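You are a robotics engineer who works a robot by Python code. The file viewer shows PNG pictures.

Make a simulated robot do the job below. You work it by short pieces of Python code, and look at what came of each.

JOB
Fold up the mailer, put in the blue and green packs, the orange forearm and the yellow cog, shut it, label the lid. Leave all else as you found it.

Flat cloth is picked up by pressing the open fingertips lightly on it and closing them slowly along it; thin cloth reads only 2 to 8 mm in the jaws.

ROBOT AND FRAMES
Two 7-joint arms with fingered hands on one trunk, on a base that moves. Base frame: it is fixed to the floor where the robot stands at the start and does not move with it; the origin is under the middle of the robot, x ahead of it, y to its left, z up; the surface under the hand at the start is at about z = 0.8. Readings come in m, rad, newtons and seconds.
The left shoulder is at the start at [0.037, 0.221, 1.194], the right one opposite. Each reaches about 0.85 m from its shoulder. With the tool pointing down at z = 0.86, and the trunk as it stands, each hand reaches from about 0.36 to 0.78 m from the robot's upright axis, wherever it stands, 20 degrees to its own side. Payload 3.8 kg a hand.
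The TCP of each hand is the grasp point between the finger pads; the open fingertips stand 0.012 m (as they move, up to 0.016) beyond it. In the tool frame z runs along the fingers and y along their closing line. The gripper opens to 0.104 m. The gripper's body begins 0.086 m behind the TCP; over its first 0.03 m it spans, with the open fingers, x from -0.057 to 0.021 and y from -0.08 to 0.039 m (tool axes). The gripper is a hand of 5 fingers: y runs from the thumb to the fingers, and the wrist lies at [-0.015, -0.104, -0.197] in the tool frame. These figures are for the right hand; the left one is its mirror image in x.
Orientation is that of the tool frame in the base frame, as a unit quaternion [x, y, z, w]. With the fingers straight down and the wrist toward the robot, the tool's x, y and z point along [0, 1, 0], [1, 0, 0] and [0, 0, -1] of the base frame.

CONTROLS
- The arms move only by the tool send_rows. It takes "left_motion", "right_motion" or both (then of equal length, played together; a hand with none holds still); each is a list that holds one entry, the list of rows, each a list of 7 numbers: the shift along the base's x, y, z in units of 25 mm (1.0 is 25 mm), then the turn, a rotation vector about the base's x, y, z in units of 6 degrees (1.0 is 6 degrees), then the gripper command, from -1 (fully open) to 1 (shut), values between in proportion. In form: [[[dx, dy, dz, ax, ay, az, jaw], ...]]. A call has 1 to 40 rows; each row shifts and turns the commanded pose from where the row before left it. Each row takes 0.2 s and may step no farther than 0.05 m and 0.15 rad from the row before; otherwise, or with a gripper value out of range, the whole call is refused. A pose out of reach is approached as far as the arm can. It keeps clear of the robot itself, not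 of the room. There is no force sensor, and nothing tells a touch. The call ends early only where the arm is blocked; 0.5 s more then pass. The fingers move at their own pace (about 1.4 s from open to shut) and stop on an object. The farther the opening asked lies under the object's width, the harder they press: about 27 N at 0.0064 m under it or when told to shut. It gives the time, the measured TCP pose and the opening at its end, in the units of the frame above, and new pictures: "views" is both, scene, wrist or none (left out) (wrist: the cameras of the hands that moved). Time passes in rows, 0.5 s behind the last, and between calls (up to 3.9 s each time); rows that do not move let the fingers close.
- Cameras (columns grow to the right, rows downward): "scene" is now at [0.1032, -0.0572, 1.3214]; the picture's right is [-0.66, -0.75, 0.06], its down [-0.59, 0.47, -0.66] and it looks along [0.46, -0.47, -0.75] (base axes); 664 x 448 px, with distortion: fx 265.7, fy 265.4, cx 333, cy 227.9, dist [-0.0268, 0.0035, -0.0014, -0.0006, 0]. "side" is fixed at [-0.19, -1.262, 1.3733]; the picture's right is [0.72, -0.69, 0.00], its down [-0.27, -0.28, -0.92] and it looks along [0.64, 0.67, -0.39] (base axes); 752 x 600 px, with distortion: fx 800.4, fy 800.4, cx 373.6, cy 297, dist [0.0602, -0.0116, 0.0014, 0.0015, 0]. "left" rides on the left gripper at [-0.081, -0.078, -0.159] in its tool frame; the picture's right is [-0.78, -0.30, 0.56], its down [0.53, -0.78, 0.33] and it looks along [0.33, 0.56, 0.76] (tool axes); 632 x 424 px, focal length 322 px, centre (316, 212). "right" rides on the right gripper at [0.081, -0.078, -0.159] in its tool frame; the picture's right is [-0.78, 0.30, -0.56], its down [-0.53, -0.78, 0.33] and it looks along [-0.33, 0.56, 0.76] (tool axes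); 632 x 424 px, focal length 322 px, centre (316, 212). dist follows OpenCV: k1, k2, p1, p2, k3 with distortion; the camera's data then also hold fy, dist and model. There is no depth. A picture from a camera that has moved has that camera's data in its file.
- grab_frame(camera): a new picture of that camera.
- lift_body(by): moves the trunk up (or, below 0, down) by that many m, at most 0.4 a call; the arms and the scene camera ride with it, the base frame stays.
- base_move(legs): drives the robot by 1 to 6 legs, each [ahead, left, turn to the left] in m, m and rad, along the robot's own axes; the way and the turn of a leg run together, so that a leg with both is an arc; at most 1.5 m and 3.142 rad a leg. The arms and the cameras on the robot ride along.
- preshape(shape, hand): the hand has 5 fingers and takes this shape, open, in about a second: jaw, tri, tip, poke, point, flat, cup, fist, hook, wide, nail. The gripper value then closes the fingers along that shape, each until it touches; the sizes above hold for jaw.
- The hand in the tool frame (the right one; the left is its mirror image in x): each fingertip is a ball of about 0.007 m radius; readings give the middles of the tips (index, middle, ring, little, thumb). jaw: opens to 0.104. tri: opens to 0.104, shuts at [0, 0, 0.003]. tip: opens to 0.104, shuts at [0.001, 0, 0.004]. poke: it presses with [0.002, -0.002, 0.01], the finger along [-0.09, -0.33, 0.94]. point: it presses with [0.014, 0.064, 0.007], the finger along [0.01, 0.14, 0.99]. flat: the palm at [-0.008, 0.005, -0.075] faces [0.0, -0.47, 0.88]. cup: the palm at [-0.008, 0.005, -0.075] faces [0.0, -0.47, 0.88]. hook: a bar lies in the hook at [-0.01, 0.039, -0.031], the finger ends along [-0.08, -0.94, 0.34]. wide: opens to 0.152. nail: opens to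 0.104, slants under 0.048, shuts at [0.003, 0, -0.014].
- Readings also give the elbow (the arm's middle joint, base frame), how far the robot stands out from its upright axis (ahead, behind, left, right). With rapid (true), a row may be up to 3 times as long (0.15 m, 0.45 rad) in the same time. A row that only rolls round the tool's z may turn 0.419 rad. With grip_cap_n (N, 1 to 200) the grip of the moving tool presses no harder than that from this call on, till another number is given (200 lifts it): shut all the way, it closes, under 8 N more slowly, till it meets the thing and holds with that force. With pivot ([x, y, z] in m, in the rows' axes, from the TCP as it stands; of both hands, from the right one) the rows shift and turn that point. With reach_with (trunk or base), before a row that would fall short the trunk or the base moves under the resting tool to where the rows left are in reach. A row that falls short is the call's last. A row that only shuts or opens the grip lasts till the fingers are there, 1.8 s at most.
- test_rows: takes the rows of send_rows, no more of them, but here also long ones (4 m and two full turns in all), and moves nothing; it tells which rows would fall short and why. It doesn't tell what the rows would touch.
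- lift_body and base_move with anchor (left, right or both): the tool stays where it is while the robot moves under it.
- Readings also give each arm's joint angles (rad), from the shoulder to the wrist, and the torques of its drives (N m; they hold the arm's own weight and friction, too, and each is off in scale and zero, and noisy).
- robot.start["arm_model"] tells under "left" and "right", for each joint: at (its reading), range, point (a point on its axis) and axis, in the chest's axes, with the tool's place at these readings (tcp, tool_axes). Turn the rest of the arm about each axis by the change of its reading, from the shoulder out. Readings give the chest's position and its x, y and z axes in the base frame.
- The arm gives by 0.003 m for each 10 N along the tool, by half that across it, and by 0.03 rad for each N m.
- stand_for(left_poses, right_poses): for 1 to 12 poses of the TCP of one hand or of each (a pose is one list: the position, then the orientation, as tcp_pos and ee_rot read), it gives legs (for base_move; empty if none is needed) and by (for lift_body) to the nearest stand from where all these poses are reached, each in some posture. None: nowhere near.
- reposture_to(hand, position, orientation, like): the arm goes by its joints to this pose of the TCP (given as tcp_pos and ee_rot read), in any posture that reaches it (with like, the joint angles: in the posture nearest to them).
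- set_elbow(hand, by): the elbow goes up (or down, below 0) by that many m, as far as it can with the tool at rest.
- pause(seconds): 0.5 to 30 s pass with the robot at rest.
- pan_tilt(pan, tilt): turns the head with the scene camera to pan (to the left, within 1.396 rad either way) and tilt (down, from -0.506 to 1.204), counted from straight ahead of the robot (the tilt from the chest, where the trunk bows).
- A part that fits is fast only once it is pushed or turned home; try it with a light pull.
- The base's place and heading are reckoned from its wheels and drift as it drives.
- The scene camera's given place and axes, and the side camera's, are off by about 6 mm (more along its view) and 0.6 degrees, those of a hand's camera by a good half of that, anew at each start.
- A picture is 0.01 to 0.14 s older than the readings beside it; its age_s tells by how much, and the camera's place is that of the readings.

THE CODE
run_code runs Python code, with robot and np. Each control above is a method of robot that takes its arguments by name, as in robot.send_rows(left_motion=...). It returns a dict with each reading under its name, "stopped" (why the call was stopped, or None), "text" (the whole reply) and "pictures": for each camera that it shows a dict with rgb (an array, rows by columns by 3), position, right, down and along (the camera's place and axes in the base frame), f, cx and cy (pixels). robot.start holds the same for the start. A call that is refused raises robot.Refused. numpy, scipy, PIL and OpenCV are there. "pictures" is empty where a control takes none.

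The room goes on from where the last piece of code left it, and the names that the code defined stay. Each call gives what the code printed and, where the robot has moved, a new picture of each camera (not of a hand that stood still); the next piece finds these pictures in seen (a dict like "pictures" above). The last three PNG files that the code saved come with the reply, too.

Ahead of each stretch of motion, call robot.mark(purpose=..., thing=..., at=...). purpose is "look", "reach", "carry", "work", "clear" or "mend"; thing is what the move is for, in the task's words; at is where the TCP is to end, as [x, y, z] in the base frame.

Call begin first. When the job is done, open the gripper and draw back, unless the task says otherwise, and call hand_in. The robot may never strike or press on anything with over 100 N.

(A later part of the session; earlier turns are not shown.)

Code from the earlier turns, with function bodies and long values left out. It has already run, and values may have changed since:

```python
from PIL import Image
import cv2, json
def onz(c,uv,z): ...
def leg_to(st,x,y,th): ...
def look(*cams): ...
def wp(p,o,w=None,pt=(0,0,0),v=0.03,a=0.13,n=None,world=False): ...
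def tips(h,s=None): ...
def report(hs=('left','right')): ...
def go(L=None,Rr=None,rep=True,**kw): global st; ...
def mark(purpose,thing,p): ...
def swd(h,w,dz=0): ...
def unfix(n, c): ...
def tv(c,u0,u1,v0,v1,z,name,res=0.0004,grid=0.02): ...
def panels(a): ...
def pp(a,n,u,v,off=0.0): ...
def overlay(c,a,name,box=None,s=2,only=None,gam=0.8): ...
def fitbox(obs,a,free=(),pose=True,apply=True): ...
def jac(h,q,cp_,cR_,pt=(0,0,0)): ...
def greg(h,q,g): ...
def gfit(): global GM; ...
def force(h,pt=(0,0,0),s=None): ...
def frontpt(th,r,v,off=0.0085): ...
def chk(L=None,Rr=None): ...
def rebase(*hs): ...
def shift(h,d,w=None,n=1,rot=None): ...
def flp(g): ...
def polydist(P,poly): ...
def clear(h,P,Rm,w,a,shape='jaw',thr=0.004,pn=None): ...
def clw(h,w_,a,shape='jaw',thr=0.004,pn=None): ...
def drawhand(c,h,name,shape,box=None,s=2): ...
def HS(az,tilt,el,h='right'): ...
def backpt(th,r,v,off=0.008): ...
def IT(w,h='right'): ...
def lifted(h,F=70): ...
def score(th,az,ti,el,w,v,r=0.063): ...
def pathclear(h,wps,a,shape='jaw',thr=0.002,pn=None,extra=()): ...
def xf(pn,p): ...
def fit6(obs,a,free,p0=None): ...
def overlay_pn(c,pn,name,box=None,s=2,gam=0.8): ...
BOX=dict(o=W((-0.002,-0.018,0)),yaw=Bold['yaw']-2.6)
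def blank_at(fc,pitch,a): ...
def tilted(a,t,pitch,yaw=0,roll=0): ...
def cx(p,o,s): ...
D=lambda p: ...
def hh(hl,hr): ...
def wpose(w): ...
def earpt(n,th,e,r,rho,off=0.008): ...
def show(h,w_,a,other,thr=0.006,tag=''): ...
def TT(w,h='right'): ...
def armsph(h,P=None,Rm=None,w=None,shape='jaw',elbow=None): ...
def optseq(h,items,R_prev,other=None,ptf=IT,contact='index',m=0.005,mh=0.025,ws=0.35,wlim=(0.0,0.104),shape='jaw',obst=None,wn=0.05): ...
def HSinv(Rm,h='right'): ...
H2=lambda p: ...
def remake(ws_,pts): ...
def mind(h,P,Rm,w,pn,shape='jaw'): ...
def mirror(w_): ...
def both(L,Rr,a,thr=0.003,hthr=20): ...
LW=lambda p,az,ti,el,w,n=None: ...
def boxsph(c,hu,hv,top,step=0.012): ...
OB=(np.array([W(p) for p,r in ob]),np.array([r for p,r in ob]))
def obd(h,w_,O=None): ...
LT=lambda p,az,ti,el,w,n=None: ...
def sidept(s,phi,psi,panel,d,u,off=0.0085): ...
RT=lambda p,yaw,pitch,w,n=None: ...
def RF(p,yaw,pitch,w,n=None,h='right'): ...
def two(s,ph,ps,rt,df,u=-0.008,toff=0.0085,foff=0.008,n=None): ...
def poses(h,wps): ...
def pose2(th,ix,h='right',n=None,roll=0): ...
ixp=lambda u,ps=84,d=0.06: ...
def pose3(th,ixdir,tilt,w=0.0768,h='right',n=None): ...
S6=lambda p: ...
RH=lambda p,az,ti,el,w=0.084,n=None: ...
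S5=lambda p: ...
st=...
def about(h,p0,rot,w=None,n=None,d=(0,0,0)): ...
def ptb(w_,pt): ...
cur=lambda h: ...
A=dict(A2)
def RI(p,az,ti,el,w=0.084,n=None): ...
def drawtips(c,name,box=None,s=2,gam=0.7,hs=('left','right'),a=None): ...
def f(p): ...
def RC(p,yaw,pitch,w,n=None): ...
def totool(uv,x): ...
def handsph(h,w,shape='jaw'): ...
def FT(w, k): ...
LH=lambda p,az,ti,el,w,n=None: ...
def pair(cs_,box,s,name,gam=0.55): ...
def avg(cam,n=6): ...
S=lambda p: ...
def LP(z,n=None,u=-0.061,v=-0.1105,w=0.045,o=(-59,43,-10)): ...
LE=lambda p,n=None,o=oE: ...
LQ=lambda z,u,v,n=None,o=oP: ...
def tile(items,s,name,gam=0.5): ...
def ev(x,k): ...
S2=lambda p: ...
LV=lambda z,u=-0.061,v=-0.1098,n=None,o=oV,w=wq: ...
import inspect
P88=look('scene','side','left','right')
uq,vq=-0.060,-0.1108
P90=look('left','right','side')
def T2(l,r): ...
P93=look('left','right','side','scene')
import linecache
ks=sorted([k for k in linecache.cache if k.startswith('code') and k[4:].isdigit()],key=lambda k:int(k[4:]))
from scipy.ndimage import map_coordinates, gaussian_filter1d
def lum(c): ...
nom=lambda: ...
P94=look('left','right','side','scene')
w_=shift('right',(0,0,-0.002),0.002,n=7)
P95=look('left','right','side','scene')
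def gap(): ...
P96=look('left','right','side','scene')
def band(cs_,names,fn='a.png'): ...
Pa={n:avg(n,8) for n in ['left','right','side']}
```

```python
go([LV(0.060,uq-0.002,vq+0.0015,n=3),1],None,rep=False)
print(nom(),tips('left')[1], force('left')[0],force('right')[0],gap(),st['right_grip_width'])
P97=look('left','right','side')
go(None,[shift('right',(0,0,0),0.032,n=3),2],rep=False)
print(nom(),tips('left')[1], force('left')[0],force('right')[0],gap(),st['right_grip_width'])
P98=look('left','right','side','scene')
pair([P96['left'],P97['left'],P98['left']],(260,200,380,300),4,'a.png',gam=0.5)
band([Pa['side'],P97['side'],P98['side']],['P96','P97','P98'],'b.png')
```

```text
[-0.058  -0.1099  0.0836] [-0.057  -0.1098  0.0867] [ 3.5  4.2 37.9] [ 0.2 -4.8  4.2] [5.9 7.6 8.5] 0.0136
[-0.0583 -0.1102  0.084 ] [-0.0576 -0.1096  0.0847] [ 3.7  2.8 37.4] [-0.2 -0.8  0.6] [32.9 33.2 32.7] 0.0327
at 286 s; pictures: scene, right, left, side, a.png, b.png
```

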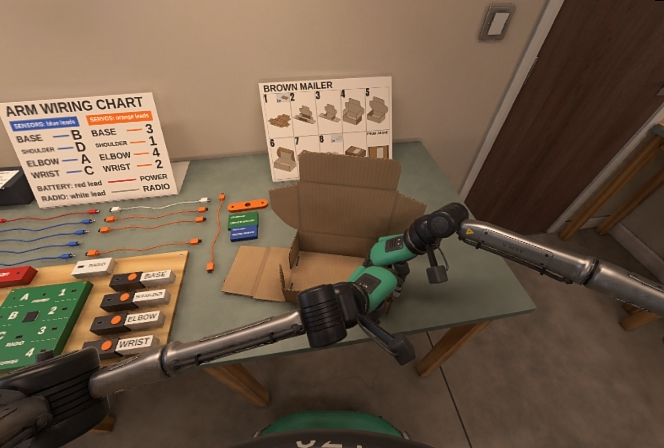

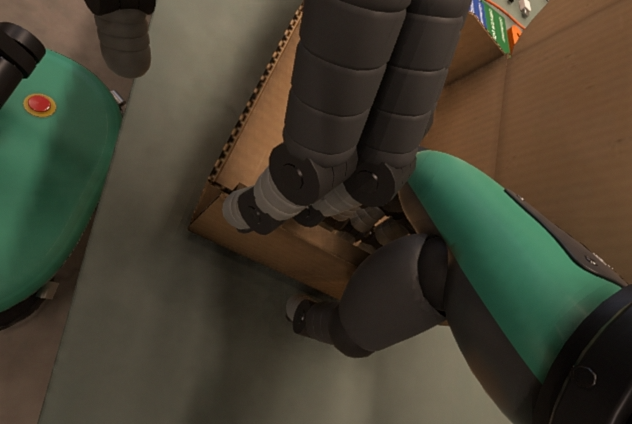

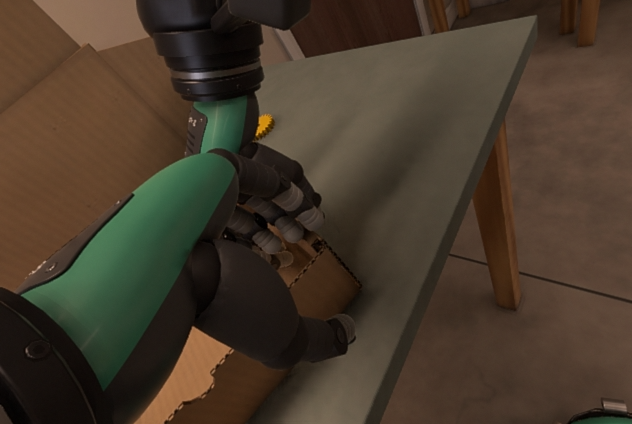

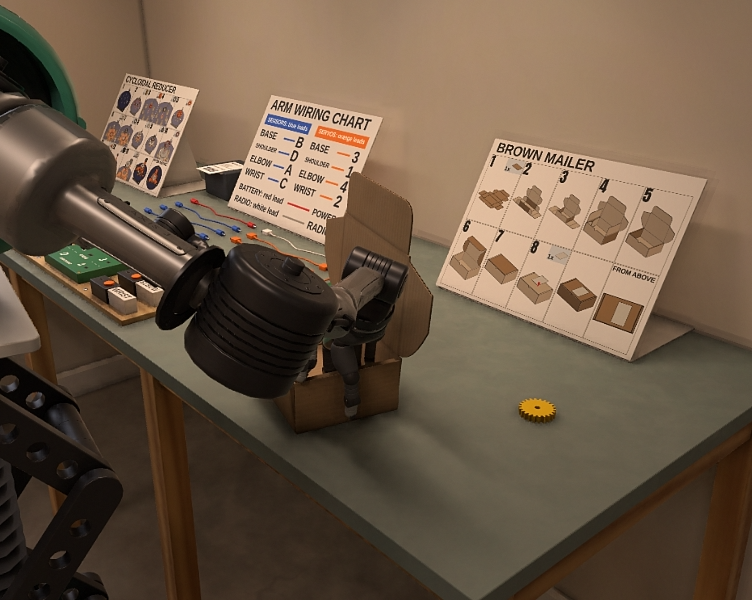

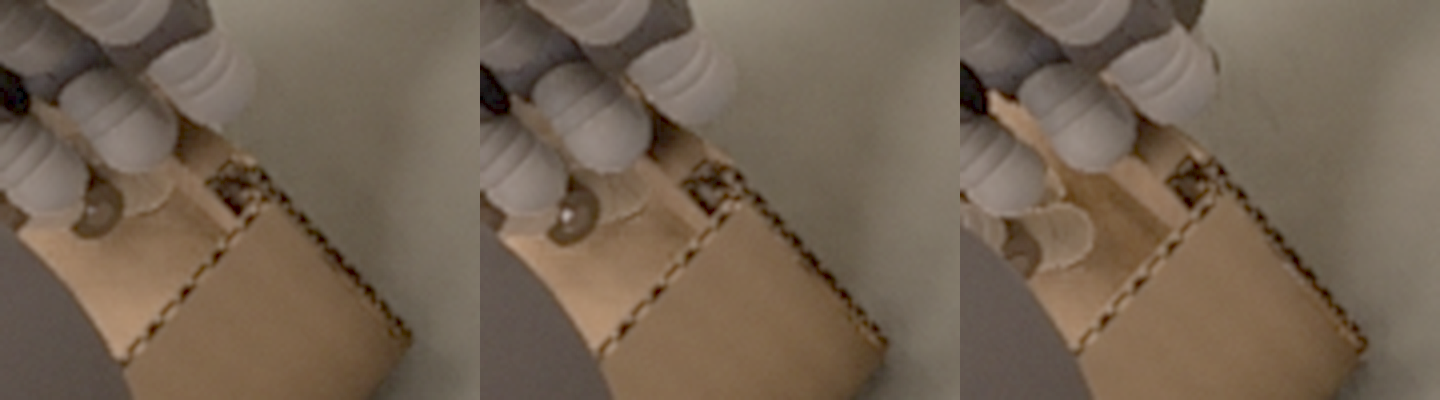

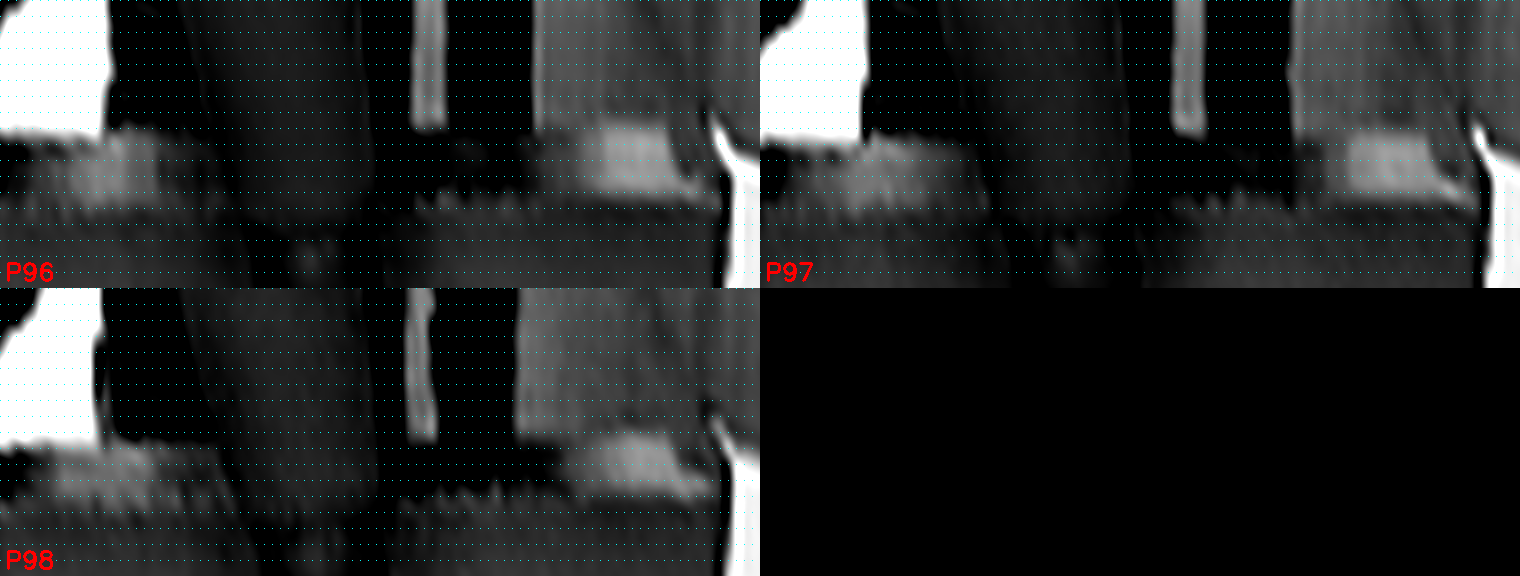

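```python
L=[LV(0.086,uq,vq+0.001,n=3),LV(0.108,uq-0.004,vq+0.006,n=2),1]
mark('clear','mailer: check that the right tabs hold',L[1])
go(L,None,rep=False)
print(force('left')[0],force('right')[0],tips('right'))
P99=look('left','right','side','scene')
pair([P98['left'],P99['left']],(240,190,400,340),4,'a.png',gam=0.5)
band([P98['side'],P99['side']],['P98','P99'],'b.png')
overlay(P99['right'],None,'c.png',(150,80,420,320),4,gam=0.55)
```

```text
[ 0.5 -0.1 -0.2] [-0.6 -2.1  2.7] [[-0.0039 -0.088   0.0183]
 [ 0.0143 -0.0881  0.0177]
 [ 0.0299 -0.0883  0.0216]
 [ 0.0455 -0.0833  0.0323]
 [ 0.0016 -0.1346  0.0249]]
at 287 s; pictures: scene, left, side, a.png, b.png, c.png
```

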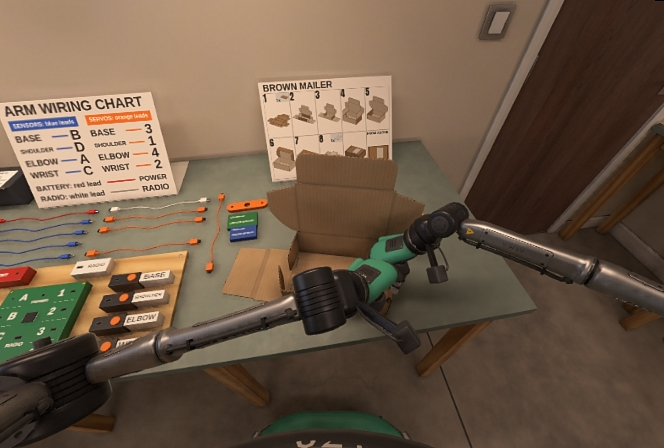

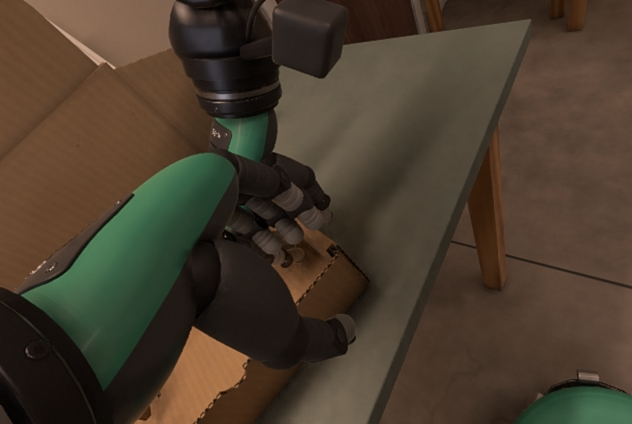

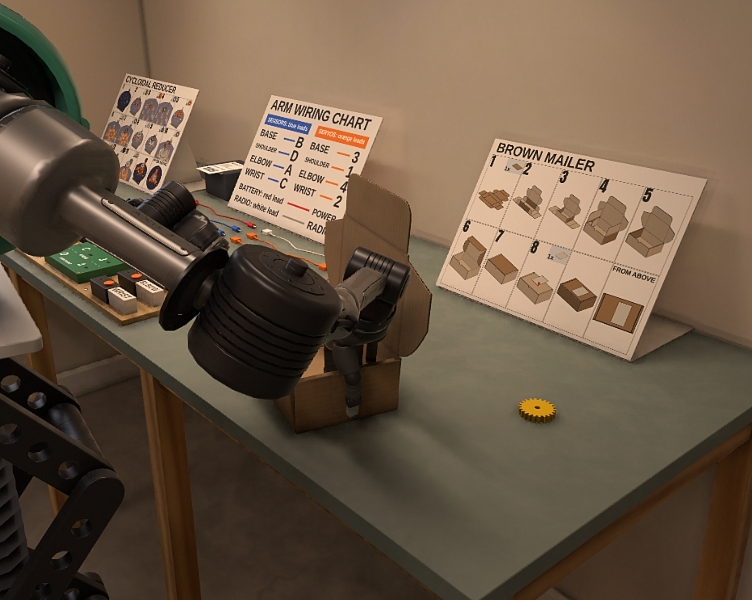

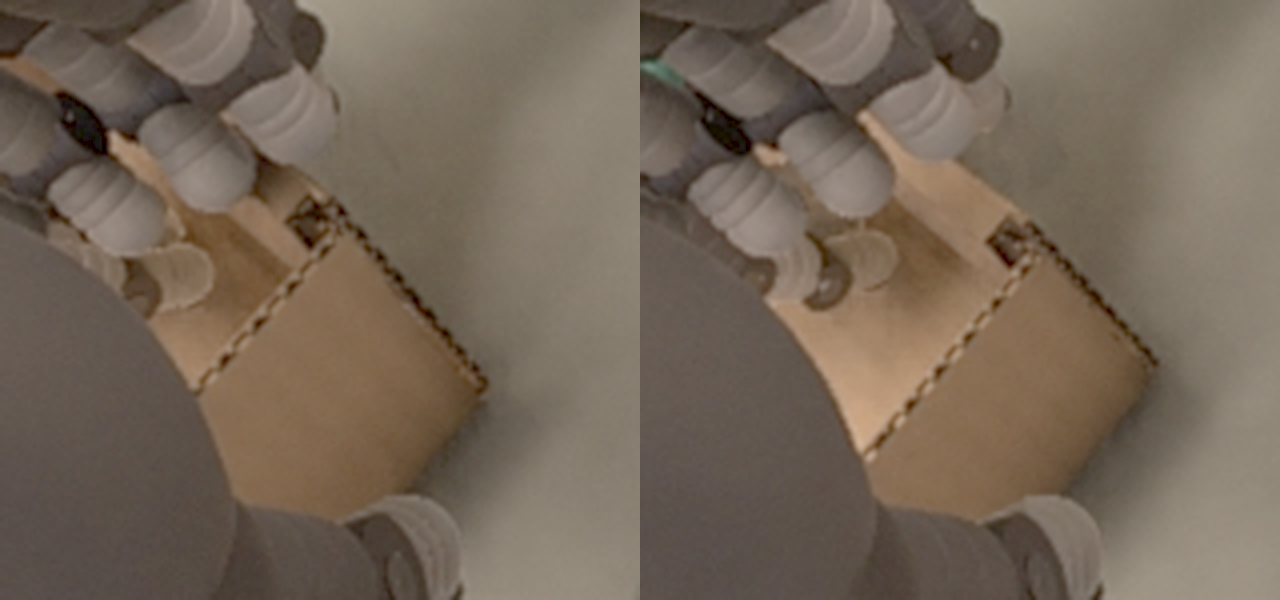

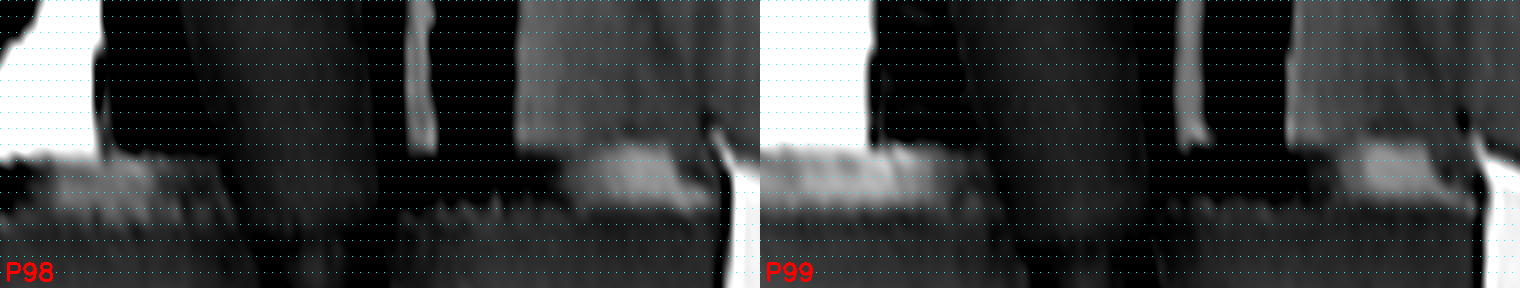

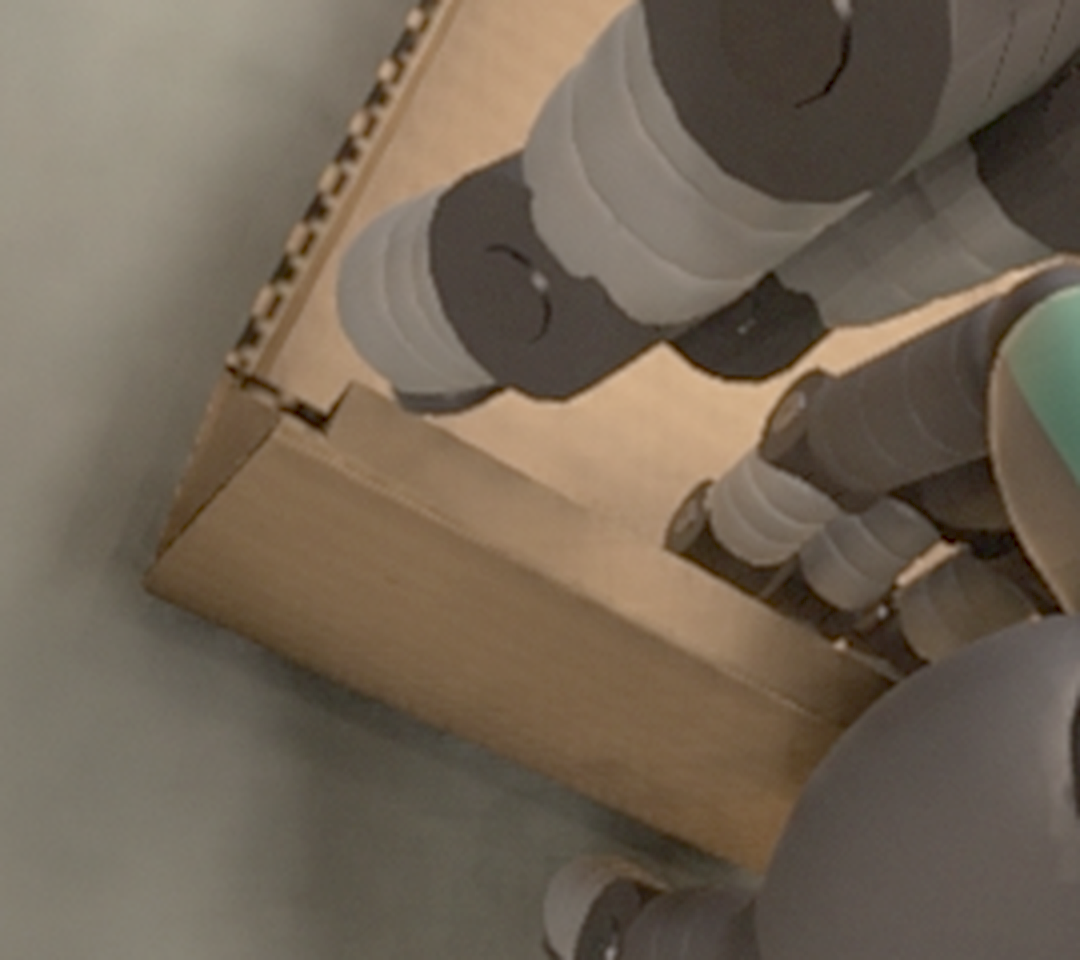

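```python
Pa={n:avg(n,5) for n in ['scene','left','right','side']}
overlay(Pa['scene'],None,'a.png',(200,140,440,340),5,gam=0.7)
overlay(Pa['right'],None,'b.png',None,2,gam=0.55)
overlay(Pa['left'],None,'c.png',None,2,gam=0.55)
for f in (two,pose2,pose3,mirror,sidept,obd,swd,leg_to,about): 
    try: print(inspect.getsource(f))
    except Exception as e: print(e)
print(OB)
```

```text
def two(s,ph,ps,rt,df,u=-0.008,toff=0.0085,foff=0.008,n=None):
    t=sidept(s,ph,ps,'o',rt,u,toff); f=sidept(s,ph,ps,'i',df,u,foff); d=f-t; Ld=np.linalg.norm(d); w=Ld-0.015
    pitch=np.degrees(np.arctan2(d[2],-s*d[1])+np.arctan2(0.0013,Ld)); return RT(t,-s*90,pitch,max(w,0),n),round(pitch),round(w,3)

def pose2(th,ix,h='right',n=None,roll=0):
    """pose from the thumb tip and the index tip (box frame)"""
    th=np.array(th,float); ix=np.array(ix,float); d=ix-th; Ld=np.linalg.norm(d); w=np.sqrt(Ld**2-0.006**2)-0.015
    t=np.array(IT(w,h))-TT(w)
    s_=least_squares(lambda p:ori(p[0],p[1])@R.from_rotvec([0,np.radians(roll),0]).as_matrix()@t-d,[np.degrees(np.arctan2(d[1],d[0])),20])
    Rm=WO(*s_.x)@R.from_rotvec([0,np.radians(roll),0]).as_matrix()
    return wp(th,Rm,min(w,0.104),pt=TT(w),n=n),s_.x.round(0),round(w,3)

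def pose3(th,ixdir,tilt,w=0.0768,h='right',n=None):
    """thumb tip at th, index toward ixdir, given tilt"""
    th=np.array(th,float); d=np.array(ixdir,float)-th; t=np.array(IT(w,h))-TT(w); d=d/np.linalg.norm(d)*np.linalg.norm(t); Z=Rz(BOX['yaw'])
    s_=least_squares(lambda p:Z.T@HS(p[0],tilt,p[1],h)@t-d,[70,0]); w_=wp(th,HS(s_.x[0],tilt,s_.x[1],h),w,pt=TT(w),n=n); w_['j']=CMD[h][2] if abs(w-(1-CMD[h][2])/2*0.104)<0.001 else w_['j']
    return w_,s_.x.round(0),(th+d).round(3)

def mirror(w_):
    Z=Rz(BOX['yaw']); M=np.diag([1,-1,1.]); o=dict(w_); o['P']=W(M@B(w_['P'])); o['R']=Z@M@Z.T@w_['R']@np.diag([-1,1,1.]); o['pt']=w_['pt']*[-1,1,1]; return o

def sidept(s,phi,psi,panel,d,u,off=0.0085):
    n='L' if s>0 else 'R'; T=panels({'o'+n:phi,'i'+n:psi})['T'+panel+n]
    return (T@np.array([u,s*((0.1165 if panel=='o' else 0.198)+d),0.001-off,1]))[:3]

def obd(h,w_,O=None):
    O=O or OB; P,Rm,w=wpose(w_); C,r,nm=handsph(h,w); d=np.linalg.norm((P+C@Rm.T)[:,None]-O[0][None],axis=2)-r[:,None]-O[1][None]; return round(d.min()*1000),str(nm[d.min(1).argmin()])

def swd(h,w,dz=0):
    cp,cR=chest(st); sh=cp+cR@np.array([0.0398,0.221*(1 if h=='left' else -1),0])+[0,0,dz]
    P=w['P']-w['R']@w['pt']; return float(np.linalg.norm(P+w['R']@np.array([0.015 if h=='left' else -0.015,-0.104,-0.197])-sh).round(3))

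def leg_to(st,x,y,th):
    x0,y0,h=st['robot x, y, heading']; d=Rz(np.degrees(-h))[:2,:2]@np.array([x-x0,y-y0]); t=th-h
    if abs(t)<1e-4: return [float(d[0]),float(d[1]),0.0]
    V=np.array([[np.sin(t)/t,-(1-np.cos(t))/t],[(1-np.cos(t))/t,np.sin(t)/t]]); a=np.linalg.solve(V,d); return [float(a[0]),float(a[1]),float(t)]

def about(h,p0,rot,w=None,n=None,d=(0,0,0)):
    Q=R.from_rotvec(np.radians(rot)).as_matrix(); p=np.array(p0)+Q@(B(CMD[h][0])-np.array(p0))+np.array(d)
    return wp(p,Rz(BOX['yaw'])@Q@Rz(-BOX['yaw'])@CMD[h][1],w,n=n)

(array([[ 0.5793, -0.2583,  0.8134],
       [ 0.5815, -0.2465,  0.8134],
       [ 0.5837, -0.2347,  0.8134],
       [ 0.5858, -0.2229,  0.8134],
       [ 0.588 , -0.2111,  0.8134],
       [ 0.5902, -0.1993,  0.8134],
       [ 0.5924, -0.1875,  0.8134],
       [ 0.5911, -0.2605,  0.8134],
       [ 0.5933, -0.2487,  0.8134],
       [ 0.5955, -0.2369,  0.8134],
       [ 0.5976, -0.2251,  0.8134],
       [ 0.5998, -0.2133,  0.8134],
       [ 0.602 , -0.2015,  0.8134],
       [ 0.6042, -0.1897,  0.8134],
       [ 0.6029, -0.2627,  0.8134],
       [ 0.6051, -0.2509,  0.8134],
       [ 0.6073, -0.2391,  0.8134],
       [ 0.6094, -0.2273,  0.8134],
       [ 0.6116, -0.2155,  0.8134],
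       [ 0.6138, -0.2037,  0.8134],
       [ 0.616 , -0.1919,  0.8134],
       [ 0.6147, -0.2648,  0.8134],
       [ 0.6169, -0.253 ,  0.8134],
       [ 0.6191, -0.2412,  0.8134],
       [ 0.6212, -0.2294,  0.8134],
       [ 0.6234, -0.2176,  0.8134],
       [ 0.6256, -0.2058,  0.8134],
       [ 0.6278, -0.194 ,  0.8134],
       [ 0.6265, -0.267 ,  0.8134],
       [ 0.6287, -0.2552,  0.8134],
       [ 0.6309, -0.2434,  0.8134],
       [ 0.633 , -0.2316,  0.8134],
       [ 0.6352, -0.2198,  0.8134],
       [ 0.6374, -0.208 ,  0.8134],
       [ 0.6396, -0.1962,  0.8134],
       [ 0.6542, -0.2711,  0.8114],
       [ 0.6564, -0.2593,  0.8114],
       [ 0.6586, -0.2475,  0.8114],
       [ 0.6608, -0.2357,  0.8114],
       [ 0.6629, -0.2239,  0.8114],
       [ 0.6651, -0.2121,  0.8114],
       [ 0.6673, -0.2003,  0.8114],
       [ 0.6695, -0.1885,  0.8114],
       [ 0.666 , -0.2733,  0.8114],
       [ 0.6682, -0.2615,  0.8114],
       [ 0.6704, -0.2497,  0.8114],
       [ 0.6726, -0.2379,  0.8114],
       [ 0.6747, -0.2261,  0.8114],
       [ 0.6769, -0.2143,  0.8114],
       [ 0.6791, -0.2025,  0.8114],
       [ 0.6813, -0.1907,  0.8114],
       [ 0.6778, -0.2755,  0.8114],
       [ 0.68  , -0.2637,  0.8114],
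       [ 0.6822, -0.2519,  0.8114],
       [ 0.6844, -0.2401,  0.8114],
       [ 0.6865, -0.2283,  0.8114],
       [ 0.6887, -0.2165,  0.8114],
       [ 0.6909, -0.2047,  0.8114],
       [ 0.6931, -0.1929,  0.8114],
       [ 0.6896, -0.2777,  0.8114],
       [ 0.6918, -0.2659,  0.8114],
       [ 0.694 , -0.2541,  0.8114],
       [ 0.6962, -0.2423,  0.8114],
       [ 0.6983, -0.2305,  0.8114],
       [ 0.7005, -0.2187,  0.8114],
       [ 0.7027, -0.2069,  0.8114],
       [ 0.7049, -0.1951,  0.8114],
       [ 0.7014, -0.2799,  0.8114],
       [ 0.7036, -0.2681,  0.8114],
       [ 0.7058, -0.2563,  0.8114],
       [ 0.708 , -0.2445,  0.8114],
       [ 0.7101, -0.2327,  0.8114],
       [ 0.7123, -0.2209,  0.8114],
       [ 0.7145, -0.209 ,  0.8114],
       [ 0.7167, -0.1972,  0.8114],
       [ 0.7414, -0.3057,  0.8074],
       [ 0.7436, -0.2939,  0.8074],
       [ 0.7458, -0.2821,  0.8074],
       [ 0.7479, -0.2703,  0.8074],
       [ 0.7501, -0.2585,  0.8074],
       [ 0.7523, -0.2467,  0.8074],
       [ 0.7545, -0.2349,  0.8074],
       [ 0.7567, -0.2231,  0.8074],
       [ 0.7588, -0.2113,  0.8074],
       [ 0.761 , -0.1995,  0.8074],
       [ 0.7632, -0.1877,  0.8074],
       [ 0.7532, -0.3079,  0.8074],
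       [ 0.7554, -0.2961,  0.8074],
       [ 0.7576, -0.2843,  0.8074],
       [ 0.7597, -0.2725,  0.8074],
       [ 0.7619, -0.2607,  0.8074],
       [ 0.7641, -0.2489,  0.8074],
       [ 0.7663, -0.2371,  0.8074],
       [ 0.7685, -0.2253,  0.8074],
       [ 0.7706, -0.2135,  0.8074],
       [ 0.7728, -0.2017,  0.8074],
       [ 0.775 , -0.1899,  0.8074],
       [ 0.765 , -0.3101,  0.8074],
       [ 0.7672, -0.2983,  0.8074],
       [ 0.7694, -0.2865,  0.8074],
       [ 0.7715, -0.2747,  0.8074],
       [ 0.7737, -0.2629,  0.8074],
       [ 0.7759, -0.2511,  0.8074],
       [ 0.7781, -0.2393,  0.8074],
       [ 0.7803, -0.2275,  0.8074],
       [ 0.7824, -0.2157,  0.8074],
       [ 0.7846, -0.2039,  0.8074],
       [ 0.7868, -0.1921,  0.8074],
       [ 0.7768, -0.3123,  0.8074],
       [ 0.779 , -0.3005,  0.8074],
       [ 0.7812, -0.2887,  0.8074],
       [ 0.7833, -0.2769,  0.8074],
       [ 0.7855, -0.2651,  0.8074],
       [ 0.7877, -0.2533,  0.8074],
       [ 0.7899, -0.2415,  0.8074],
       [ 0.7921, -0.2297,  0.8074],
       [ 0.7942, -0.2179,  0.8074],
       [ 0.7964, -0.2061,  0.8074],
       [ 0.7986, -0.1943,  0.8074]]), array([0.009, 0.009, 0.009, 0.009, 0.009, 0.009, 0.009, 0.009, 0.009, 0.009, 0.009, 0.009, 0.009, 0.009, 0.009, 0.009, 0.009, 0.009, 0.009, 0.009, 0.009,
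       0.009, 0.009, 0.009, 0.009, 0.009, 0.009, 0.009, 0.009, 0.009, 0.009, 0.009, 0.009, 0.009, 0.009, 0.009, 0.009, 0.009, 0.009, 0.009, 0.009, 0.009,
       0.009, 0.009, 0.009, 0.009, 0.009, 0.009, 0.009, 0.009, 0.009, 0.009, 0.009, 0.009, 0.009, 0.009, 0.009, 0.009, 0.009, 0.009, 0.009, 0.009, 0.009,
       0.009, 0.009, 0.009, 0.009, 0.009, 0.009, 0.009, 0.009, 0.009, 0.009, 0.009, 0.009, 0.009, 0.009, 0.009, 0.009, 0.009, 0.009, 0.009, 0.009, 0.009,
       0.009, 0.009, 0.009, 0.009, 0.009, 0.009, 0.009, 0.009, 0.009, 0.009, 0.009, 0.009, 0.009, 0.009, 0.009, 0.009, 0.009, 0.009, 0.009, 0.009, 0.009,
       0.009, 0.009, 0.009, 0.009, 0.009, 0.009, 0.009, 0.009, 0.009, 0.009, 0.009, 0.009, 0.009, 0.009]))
at 287 s; pictures: a.png, b.png, c.png
```

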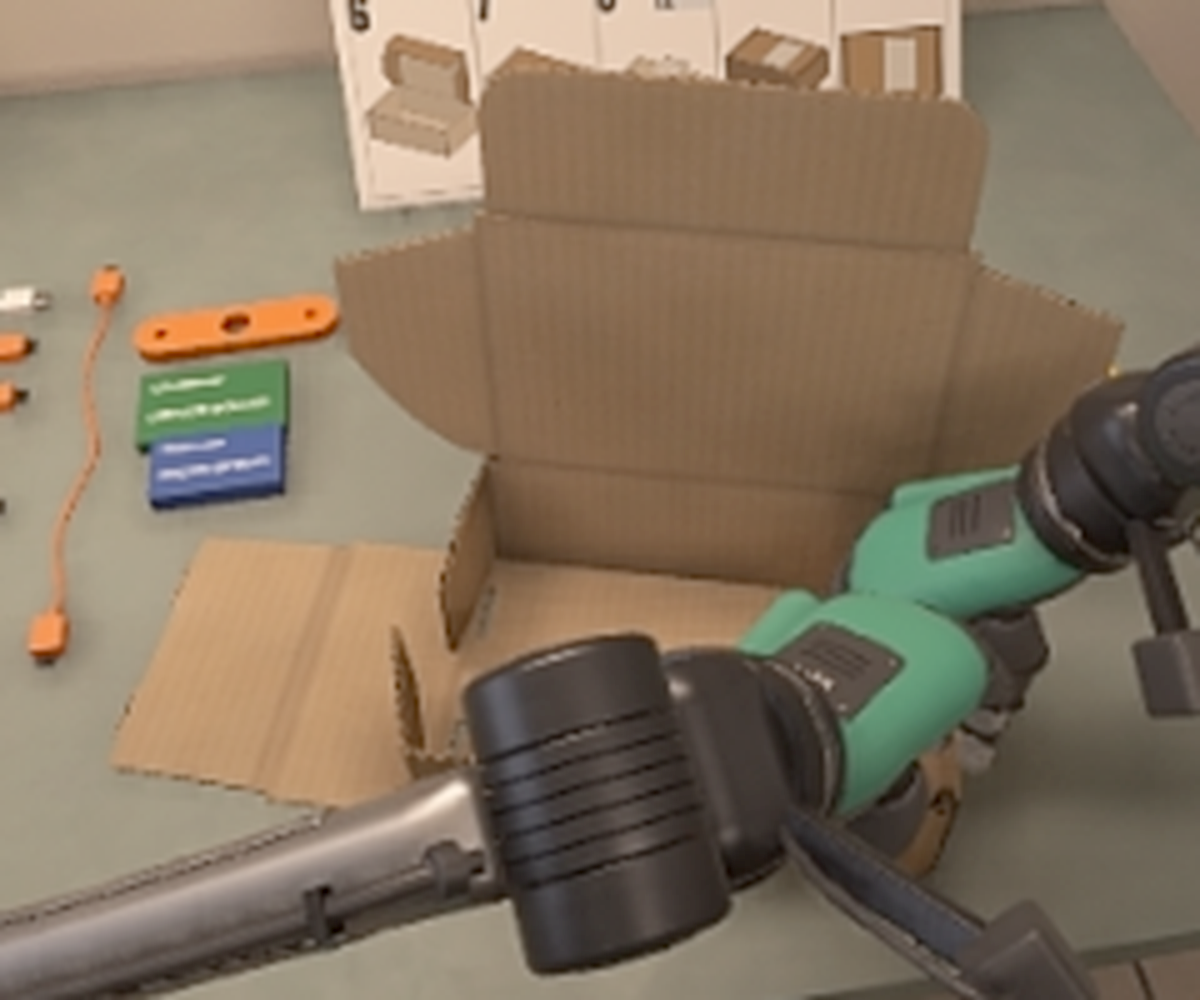

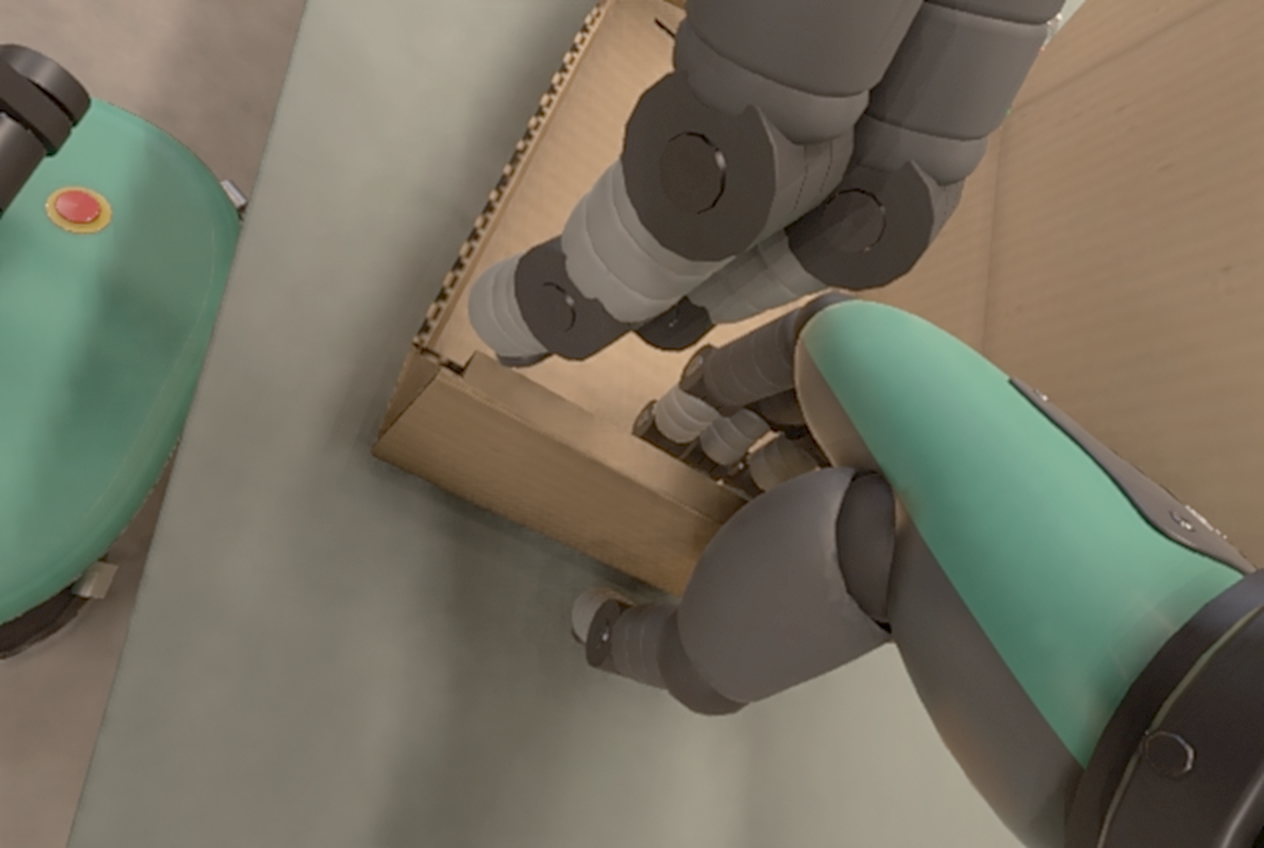

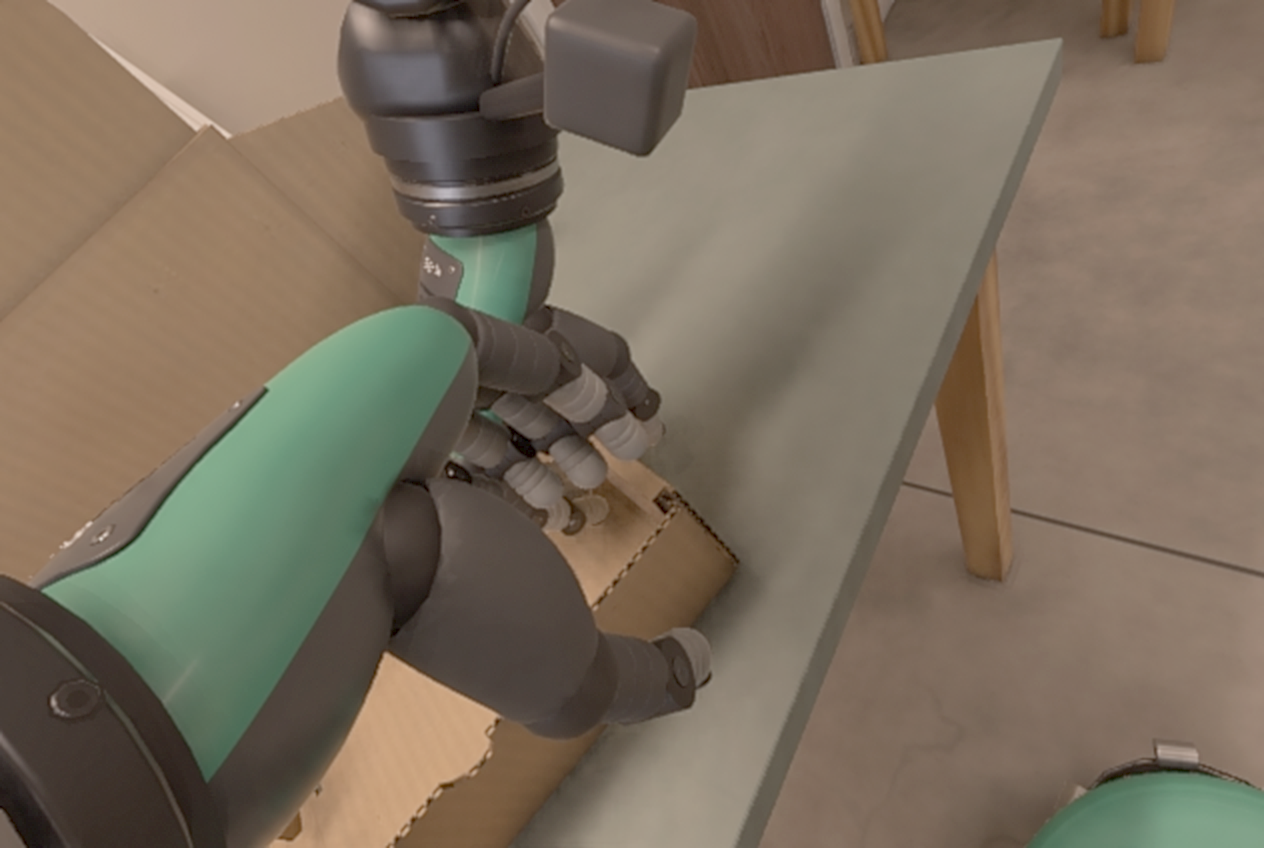

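```python
cs,cr,cl=Pa['scene'],Pa['right'],Pa['left']; S=lambda p:cx(p,(200,140),5)
obs=[(cr,H2((374,454)),'base',-.075,-.1175),(cr,H2((440,368)),'oR',-.074,-.191),(cr,H2((417,343)),'F',-.149,-.113),(cl,H2((738,566)),'base',-.075,-.1175),(cl,H2((679,502)),'F',-.149,-.113),(cl,H2((210,125)),'lid',.293,-.105),
(cs,S((113,768)),'iL',-.068,.272),(cs,S((205,540)),'iL',.068,.272),(cs,S((336,263)),'flL',.263,.171),(cs,S((1124,325)),'flR',.263,-.171),(cs,S((476,212)),'lid',.293,.105),(cs,S((978,252)),'lid',.293,-.105),(cs,S((487,456)),'B',.149,.113),(cs,S((394,627)),'eFL',-.131,.183),(cs,S((452,650)),'eBL',.077,.183),(cs,S((441,590)),'eBL',.131,.183)]
fitbox(obs,A,('F','B','lid','eFL','eBL','oL','iL'))
print(BOX)
for n,z,pts in [('blue',0.021,[(153,434),(280,423),(284,478),(151,492)]),('green',0.017,[(141,374),(286,361),(288,420),(137,436)]),('fore',0.012,[(161,332),(234,322),(310,313)]),('cable',0.006,[(47,634),(108,285),(75,510)])]:
    print(n,[onz(cs,S(p),0.8014+z).round(3) for p in pts])
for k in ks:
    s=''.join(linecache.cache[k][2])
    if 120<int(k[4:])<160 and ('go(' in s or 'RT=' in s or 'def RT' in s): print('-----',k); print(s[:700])
```

```text
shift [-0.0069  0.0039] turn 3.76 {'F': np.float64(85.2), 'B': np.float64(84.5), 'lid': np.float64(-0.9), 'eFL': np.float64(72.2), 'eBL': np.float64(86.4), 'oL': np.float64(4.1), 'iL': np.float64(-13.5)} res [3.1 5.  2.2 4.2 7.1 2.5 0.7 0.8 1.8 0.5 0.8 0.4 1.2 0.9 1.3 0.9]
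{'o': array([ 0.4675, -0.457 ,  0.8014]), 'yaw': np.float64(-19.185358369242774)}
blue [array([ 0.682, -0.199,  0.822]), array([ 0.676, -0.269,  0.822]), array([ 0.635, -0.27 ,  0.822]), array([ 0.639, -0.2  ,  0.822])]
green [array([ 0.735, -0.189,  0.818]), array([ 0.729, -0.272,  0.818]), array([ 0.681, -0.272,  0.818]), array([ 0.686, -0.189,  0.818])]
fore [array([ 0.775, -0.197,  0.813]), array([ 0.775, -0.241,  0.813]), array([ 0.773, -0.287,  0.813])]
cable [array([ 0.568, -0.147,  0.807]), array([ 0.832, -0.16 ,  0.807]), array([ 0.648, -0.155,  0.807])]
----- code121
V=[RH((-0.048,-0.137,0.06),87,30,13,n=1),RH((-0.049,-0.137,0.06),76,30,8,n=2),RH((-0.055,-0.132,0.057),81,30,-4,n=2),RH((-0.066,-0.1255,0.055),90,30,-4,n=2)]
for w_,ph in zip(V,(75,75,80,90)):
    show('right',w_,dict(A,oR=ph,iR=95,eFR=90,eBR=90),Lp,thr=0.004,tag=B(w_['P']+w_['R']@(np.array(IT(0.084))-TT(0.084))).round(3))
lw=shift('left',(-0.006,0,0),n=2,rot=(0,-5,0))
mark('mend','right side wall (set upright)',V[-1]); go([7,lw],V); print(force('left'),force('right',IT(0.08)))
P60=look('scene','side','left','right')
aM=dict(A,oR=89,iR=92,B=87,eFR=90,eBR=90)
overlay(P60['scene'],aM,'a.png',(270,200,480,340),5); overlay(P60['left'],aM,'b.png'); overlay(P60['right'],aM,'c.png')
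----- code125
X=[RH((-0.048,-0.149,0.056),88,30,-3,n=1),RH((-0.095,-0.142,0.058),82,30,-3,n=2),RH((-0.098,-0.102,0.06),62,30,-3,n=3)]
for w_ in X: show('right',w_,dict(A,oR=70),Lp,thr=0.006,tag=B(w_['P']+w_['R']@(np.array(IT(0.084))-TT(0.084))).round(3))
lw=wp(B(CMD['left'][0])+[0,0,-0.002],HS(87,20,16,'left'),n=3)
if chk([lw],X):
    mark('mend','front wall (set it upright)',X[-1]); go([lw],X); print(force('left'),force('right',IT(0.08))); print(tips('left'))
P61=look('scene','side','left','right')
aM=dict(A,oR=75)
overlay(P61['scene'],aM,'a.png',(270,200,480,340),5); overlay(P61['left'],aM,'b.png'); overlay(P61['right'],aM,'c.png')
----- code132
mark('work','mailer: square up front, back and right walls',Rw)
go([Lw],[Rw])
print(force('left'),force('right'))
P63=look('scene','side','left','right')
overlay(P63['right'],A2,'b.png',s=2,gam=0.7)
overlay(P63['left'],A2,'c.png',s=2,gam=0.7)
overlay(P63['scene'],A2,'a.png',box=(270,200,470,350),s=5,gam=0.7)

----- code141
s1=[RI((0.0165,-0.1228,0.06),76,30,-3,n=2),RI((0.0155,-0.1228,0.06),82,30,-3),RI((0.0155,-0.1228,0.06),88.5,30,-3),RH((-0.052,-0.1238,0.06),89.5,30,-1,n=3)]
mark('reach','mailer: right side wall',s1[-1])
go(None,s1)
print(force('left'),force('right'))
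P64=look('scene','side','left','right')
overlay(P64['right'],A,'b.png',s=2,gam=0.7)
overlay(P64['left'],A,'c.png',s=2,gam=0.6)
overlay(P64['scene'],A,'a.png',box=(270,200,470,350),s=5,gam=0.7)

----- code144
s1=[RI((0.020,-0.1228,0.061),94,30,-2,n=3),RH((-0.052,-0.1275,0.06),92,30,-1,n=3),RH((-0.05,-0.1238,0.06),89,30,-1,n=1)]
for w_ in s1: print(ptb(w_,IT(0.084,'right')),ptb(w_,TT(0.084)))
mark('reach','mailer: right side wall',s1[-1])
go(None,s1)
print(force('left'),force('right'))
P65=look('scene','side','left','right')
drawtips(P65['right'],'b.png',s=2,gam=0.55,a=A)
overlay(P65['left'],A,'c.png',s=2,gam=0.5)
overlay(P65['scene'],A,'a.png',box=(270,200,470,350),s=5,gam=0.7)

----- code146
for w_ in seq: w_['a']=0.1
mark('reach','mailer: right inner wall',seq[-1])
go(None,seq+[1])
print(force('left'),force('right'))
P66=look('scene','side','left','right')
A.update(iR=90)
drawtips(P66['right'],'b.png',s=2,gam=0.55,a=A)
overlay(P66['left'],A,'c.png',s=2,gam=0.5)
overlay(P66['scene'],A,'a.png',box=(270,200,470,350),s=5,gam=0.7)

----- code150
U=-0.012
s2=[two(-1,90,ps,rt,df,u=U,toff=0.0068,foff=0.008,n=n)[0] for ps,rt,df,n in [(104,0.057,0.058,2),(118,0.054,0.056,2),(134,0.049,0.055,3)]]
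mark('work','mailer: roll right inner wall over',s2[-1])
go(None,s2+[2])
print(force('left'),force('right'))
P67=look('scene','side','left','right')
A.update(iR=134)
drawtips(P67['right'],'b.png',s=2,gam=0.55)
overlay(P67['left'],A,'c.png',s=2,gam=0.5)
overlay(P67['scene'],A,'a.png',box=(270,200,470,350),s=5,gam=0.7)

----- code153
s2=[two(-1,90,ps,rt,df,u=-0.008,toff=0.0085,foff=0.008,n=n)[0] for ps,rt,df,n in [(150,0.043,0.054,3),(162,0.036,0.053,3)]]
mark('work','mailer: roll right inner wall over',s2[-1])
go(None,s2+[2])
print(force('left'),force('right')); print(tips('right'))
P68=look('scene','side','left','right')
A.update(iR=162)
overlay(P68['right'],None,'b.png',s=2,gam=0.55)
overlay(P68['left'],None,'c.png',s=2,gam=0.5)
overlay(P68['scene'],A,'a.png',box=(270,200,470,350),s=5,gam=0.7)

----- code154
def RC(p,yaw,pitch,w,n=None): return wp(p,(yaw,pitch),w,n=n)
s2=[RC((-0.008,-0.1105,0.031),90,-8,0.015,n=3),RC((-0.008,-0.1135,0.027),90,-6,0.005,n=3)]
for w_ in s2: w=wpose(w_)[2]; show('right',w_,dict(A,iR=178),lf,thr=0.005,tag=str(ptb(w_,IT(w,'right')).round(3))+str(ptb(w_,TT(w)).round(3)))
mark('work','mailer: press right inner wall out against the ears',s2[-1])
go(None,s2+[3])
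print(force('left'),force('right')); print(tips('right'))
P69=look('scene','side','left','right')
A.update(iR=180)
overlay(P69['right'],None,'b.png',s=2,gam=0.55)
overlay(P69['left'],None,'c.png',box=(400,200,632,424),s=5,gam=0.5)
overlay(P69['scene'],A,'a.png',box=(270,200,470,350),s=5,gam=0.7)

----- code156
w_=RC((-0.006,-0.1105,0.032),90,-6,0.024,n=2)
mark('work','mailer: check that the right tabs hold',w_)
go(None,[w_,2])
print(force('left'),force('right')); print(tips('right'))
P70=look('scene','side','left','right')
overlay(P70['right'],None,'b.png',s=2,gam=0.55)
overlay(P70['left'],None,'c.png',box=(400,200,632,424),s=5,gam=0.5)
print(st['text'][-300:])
at 287 s; pictures: none, as the robot has not moved
```

```python
A.update(oL=0,iL=0,oR=90,iR=180)
LI=lambda p,w,o=(0,4),n=None: wp(p,o,w,pt=IT(w,'left'),n=n)
Le=[LI((-0.042,-0.02,0.118),0.058,(-14,6,-4)),LI((-0.028,0.11,0.112),0.058,(-2,4,0)),LI((-0.028,0.149,0.088),0.056,n=2),LI((-0.028,0.147,0.054),0.054,n=2),LI((-0.028,0.105,0.053),0.047,n=2),LI((-0.038,0.080,0.053),0.036,n=2),LI((-0.055,0.068,0.053),0.018,n=2),LI((-0.0665,0.066,0.053),0.006,n=2)]
ang=[72,72,72,72,110,138,162,175]
report(); print(tips('right'))
Rc=RC((0.0,-0.1135,0.031),90,-6,0.014,n=4)
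for w_,e in zip(Le,ang): show('left',w_,dict(A,eFL=e),wpose(Rc),thr=0.006,tag=str(ptb(w_,TT(wpose(w_)[2])).round(3)))
show('right',Rc,A,wpose(Le[0]))
both(Le[:4],[Rc],A); chk(Le,[Rc])
overlay(Pa['scene'],A,'a.png',(200,140,440,340),5,gam=0.7)
```

```text
left tcp [-0.0996 -0.0969  0.1092] err mm [ 0.4  1.3 -0.3] deg 0.4 w 0.0545 
   index [-0.07   -0.1176  0.1099] thumb [-0.1307 -0.0818  0.1005] elbow [-0.31  0.3   0.22] 
   q [0.562, 0.464, -1.213, 2.143, 0.225, -1.169, 0.866] tau [8.54, -1.98, 5.19, 6.11, -0.46, 0.77, 0.2]
right tcp [ 0.0014 -0.1147  0.0246] err mm [ 3.6  0.2 -2.4] deg 0.3 w 0.0327 
   index [-0.003  -0.0919  0.0183] thumb [-0.0006 -0.1387  0.0249] elbow [-0.2  -0.43  0.32] 
   q [0.88, 0.836, -1.265, 1.676, -1.759, 0.953, 2.466] tau [12.79, 2.52, 5.11, 1.56, 0.42, -0.69, 0.06]
[[-0.003  -0.0919  0.0183]
 [ 0.0151 -0.0932  0.0177]
 [ 0.0307 -0.0944  0.0216]
 [ 0.0466 -0.0905  0.0323]
 [-0.0006 -0.1387  0.0249]]
[-0.111  0.003  0.111] [-0.042 -0.02   0.118] 0.323 (46, 'index', 'index') {}
[-0.101  0.118  0.108] [-0.028  0.11   0.112] 0.307 (167, 'index', 'index') {}
[-0.099  0.155  0.084] [-0.028  0.149  0.088] 0.316 (203, 'index', 'index') {}
[-0.097  0.153  0.05 ] [-0.028  0.147  0.054] 0.337 (195, 'cam', 'palm0') {'eFL:index': 5}
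[-0.09   0.111  0.05 ] [-0.028  0.105  0.053] 0.344 (157, 'index', 'index') {'F:thumb': 6, 'F:thumb_tip': 3, 'eFL:index': 3, 'eFL:index_tip': 2, 'eFL:thumb_tip': 3}
[-0.089  0.086  0.051] [-0.038  0.08   0.053] 0.345 (132, 'index', 'index') {'F:thumb': 6, 'F:thumb_tip': 2, 'eFL:index': 5, 'eFL:index_tip': 0}
[-0.088  0.074  0.052] [-0.055  0.068  0.053] 0.342 (122, 'index', 'index') {'F:thumb': 6, 'F:thumb_tip': 1, 'eFL:middle_tip': 5, 'eFL:index_tip': 0}
[-0.088  0.072  0.053] [-0.066  0.066  0.053] 0.338 (121, 'index', 'index') {'F:index_tip': 4, 'F:ring_tip': 4, 'F:middle_tip': 4, 'F:little_tip': 4, 'F:thumb': 6, 'F:thumb_tip': 1, 'eFL:index_tip': 0, 'eFL:ring_tip': 3, 'eFL:middle_tip': 1, 'eFL:little_tip': 4, 'eFL:thumb_tip': 4}
 [-0.    -0.113  0.031] 0.461 (46, 'index', 'index') {'eFR:index_tip': 5, 'eBR:ring_tip': 5, 'eBR:middle_tip': 5, 'oR:thumb_tip': 4, 'iR:ring_tip': 2, 'iR:middle_tip': 1, 'iR:little_tip': 3, 'iR:index_tip': 2}
3  L {} R {'iR:ring_tip': 2, 'iR:middle_tip': 1, 'iR:index_tip': 2}
4  L {} R {'iR:ring_tip': 2, 'iR:middle_tip': 1, 'iR:index_tip': 2}
5  L {} R {'iR:ring_tip': 2, 'iR:middle_tip': 1, 'iR:index_tip': 2}
6  L {} R {'iR:ring_tip': 2, 'iR:middle_tip': 1, 'iR:index_tip': 2}
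7  L {} R {'iR:ring_tip': 2, 'iR:middle_tip': 1, 'iR:index_tip': 2}
8  L {} R {'iR:ring_tip': 2, 'iR:middle_tip': 1, 'iR:index_tip': 2}
9  L {} R {'iR:ring_tip': 2, 'iR:middle_tip': 1, 'iR:index_tip': 2}
10  L {} R {'iR:ring_tip': 2, 'iR:middle_tip': 1, 'iR:index_tip': 2}
11  L {} R {'iR:ring_tip': 2, 'iR:middle_tip': 1, 'iR:index_tip': 2}
12  L {} R {'iR:ring_tip': 2, 'iR:middle_tip': 1, 'iR:index_tip': 2}
21 rows: ok
at 287 s; pictures: scene, side, a.png
```

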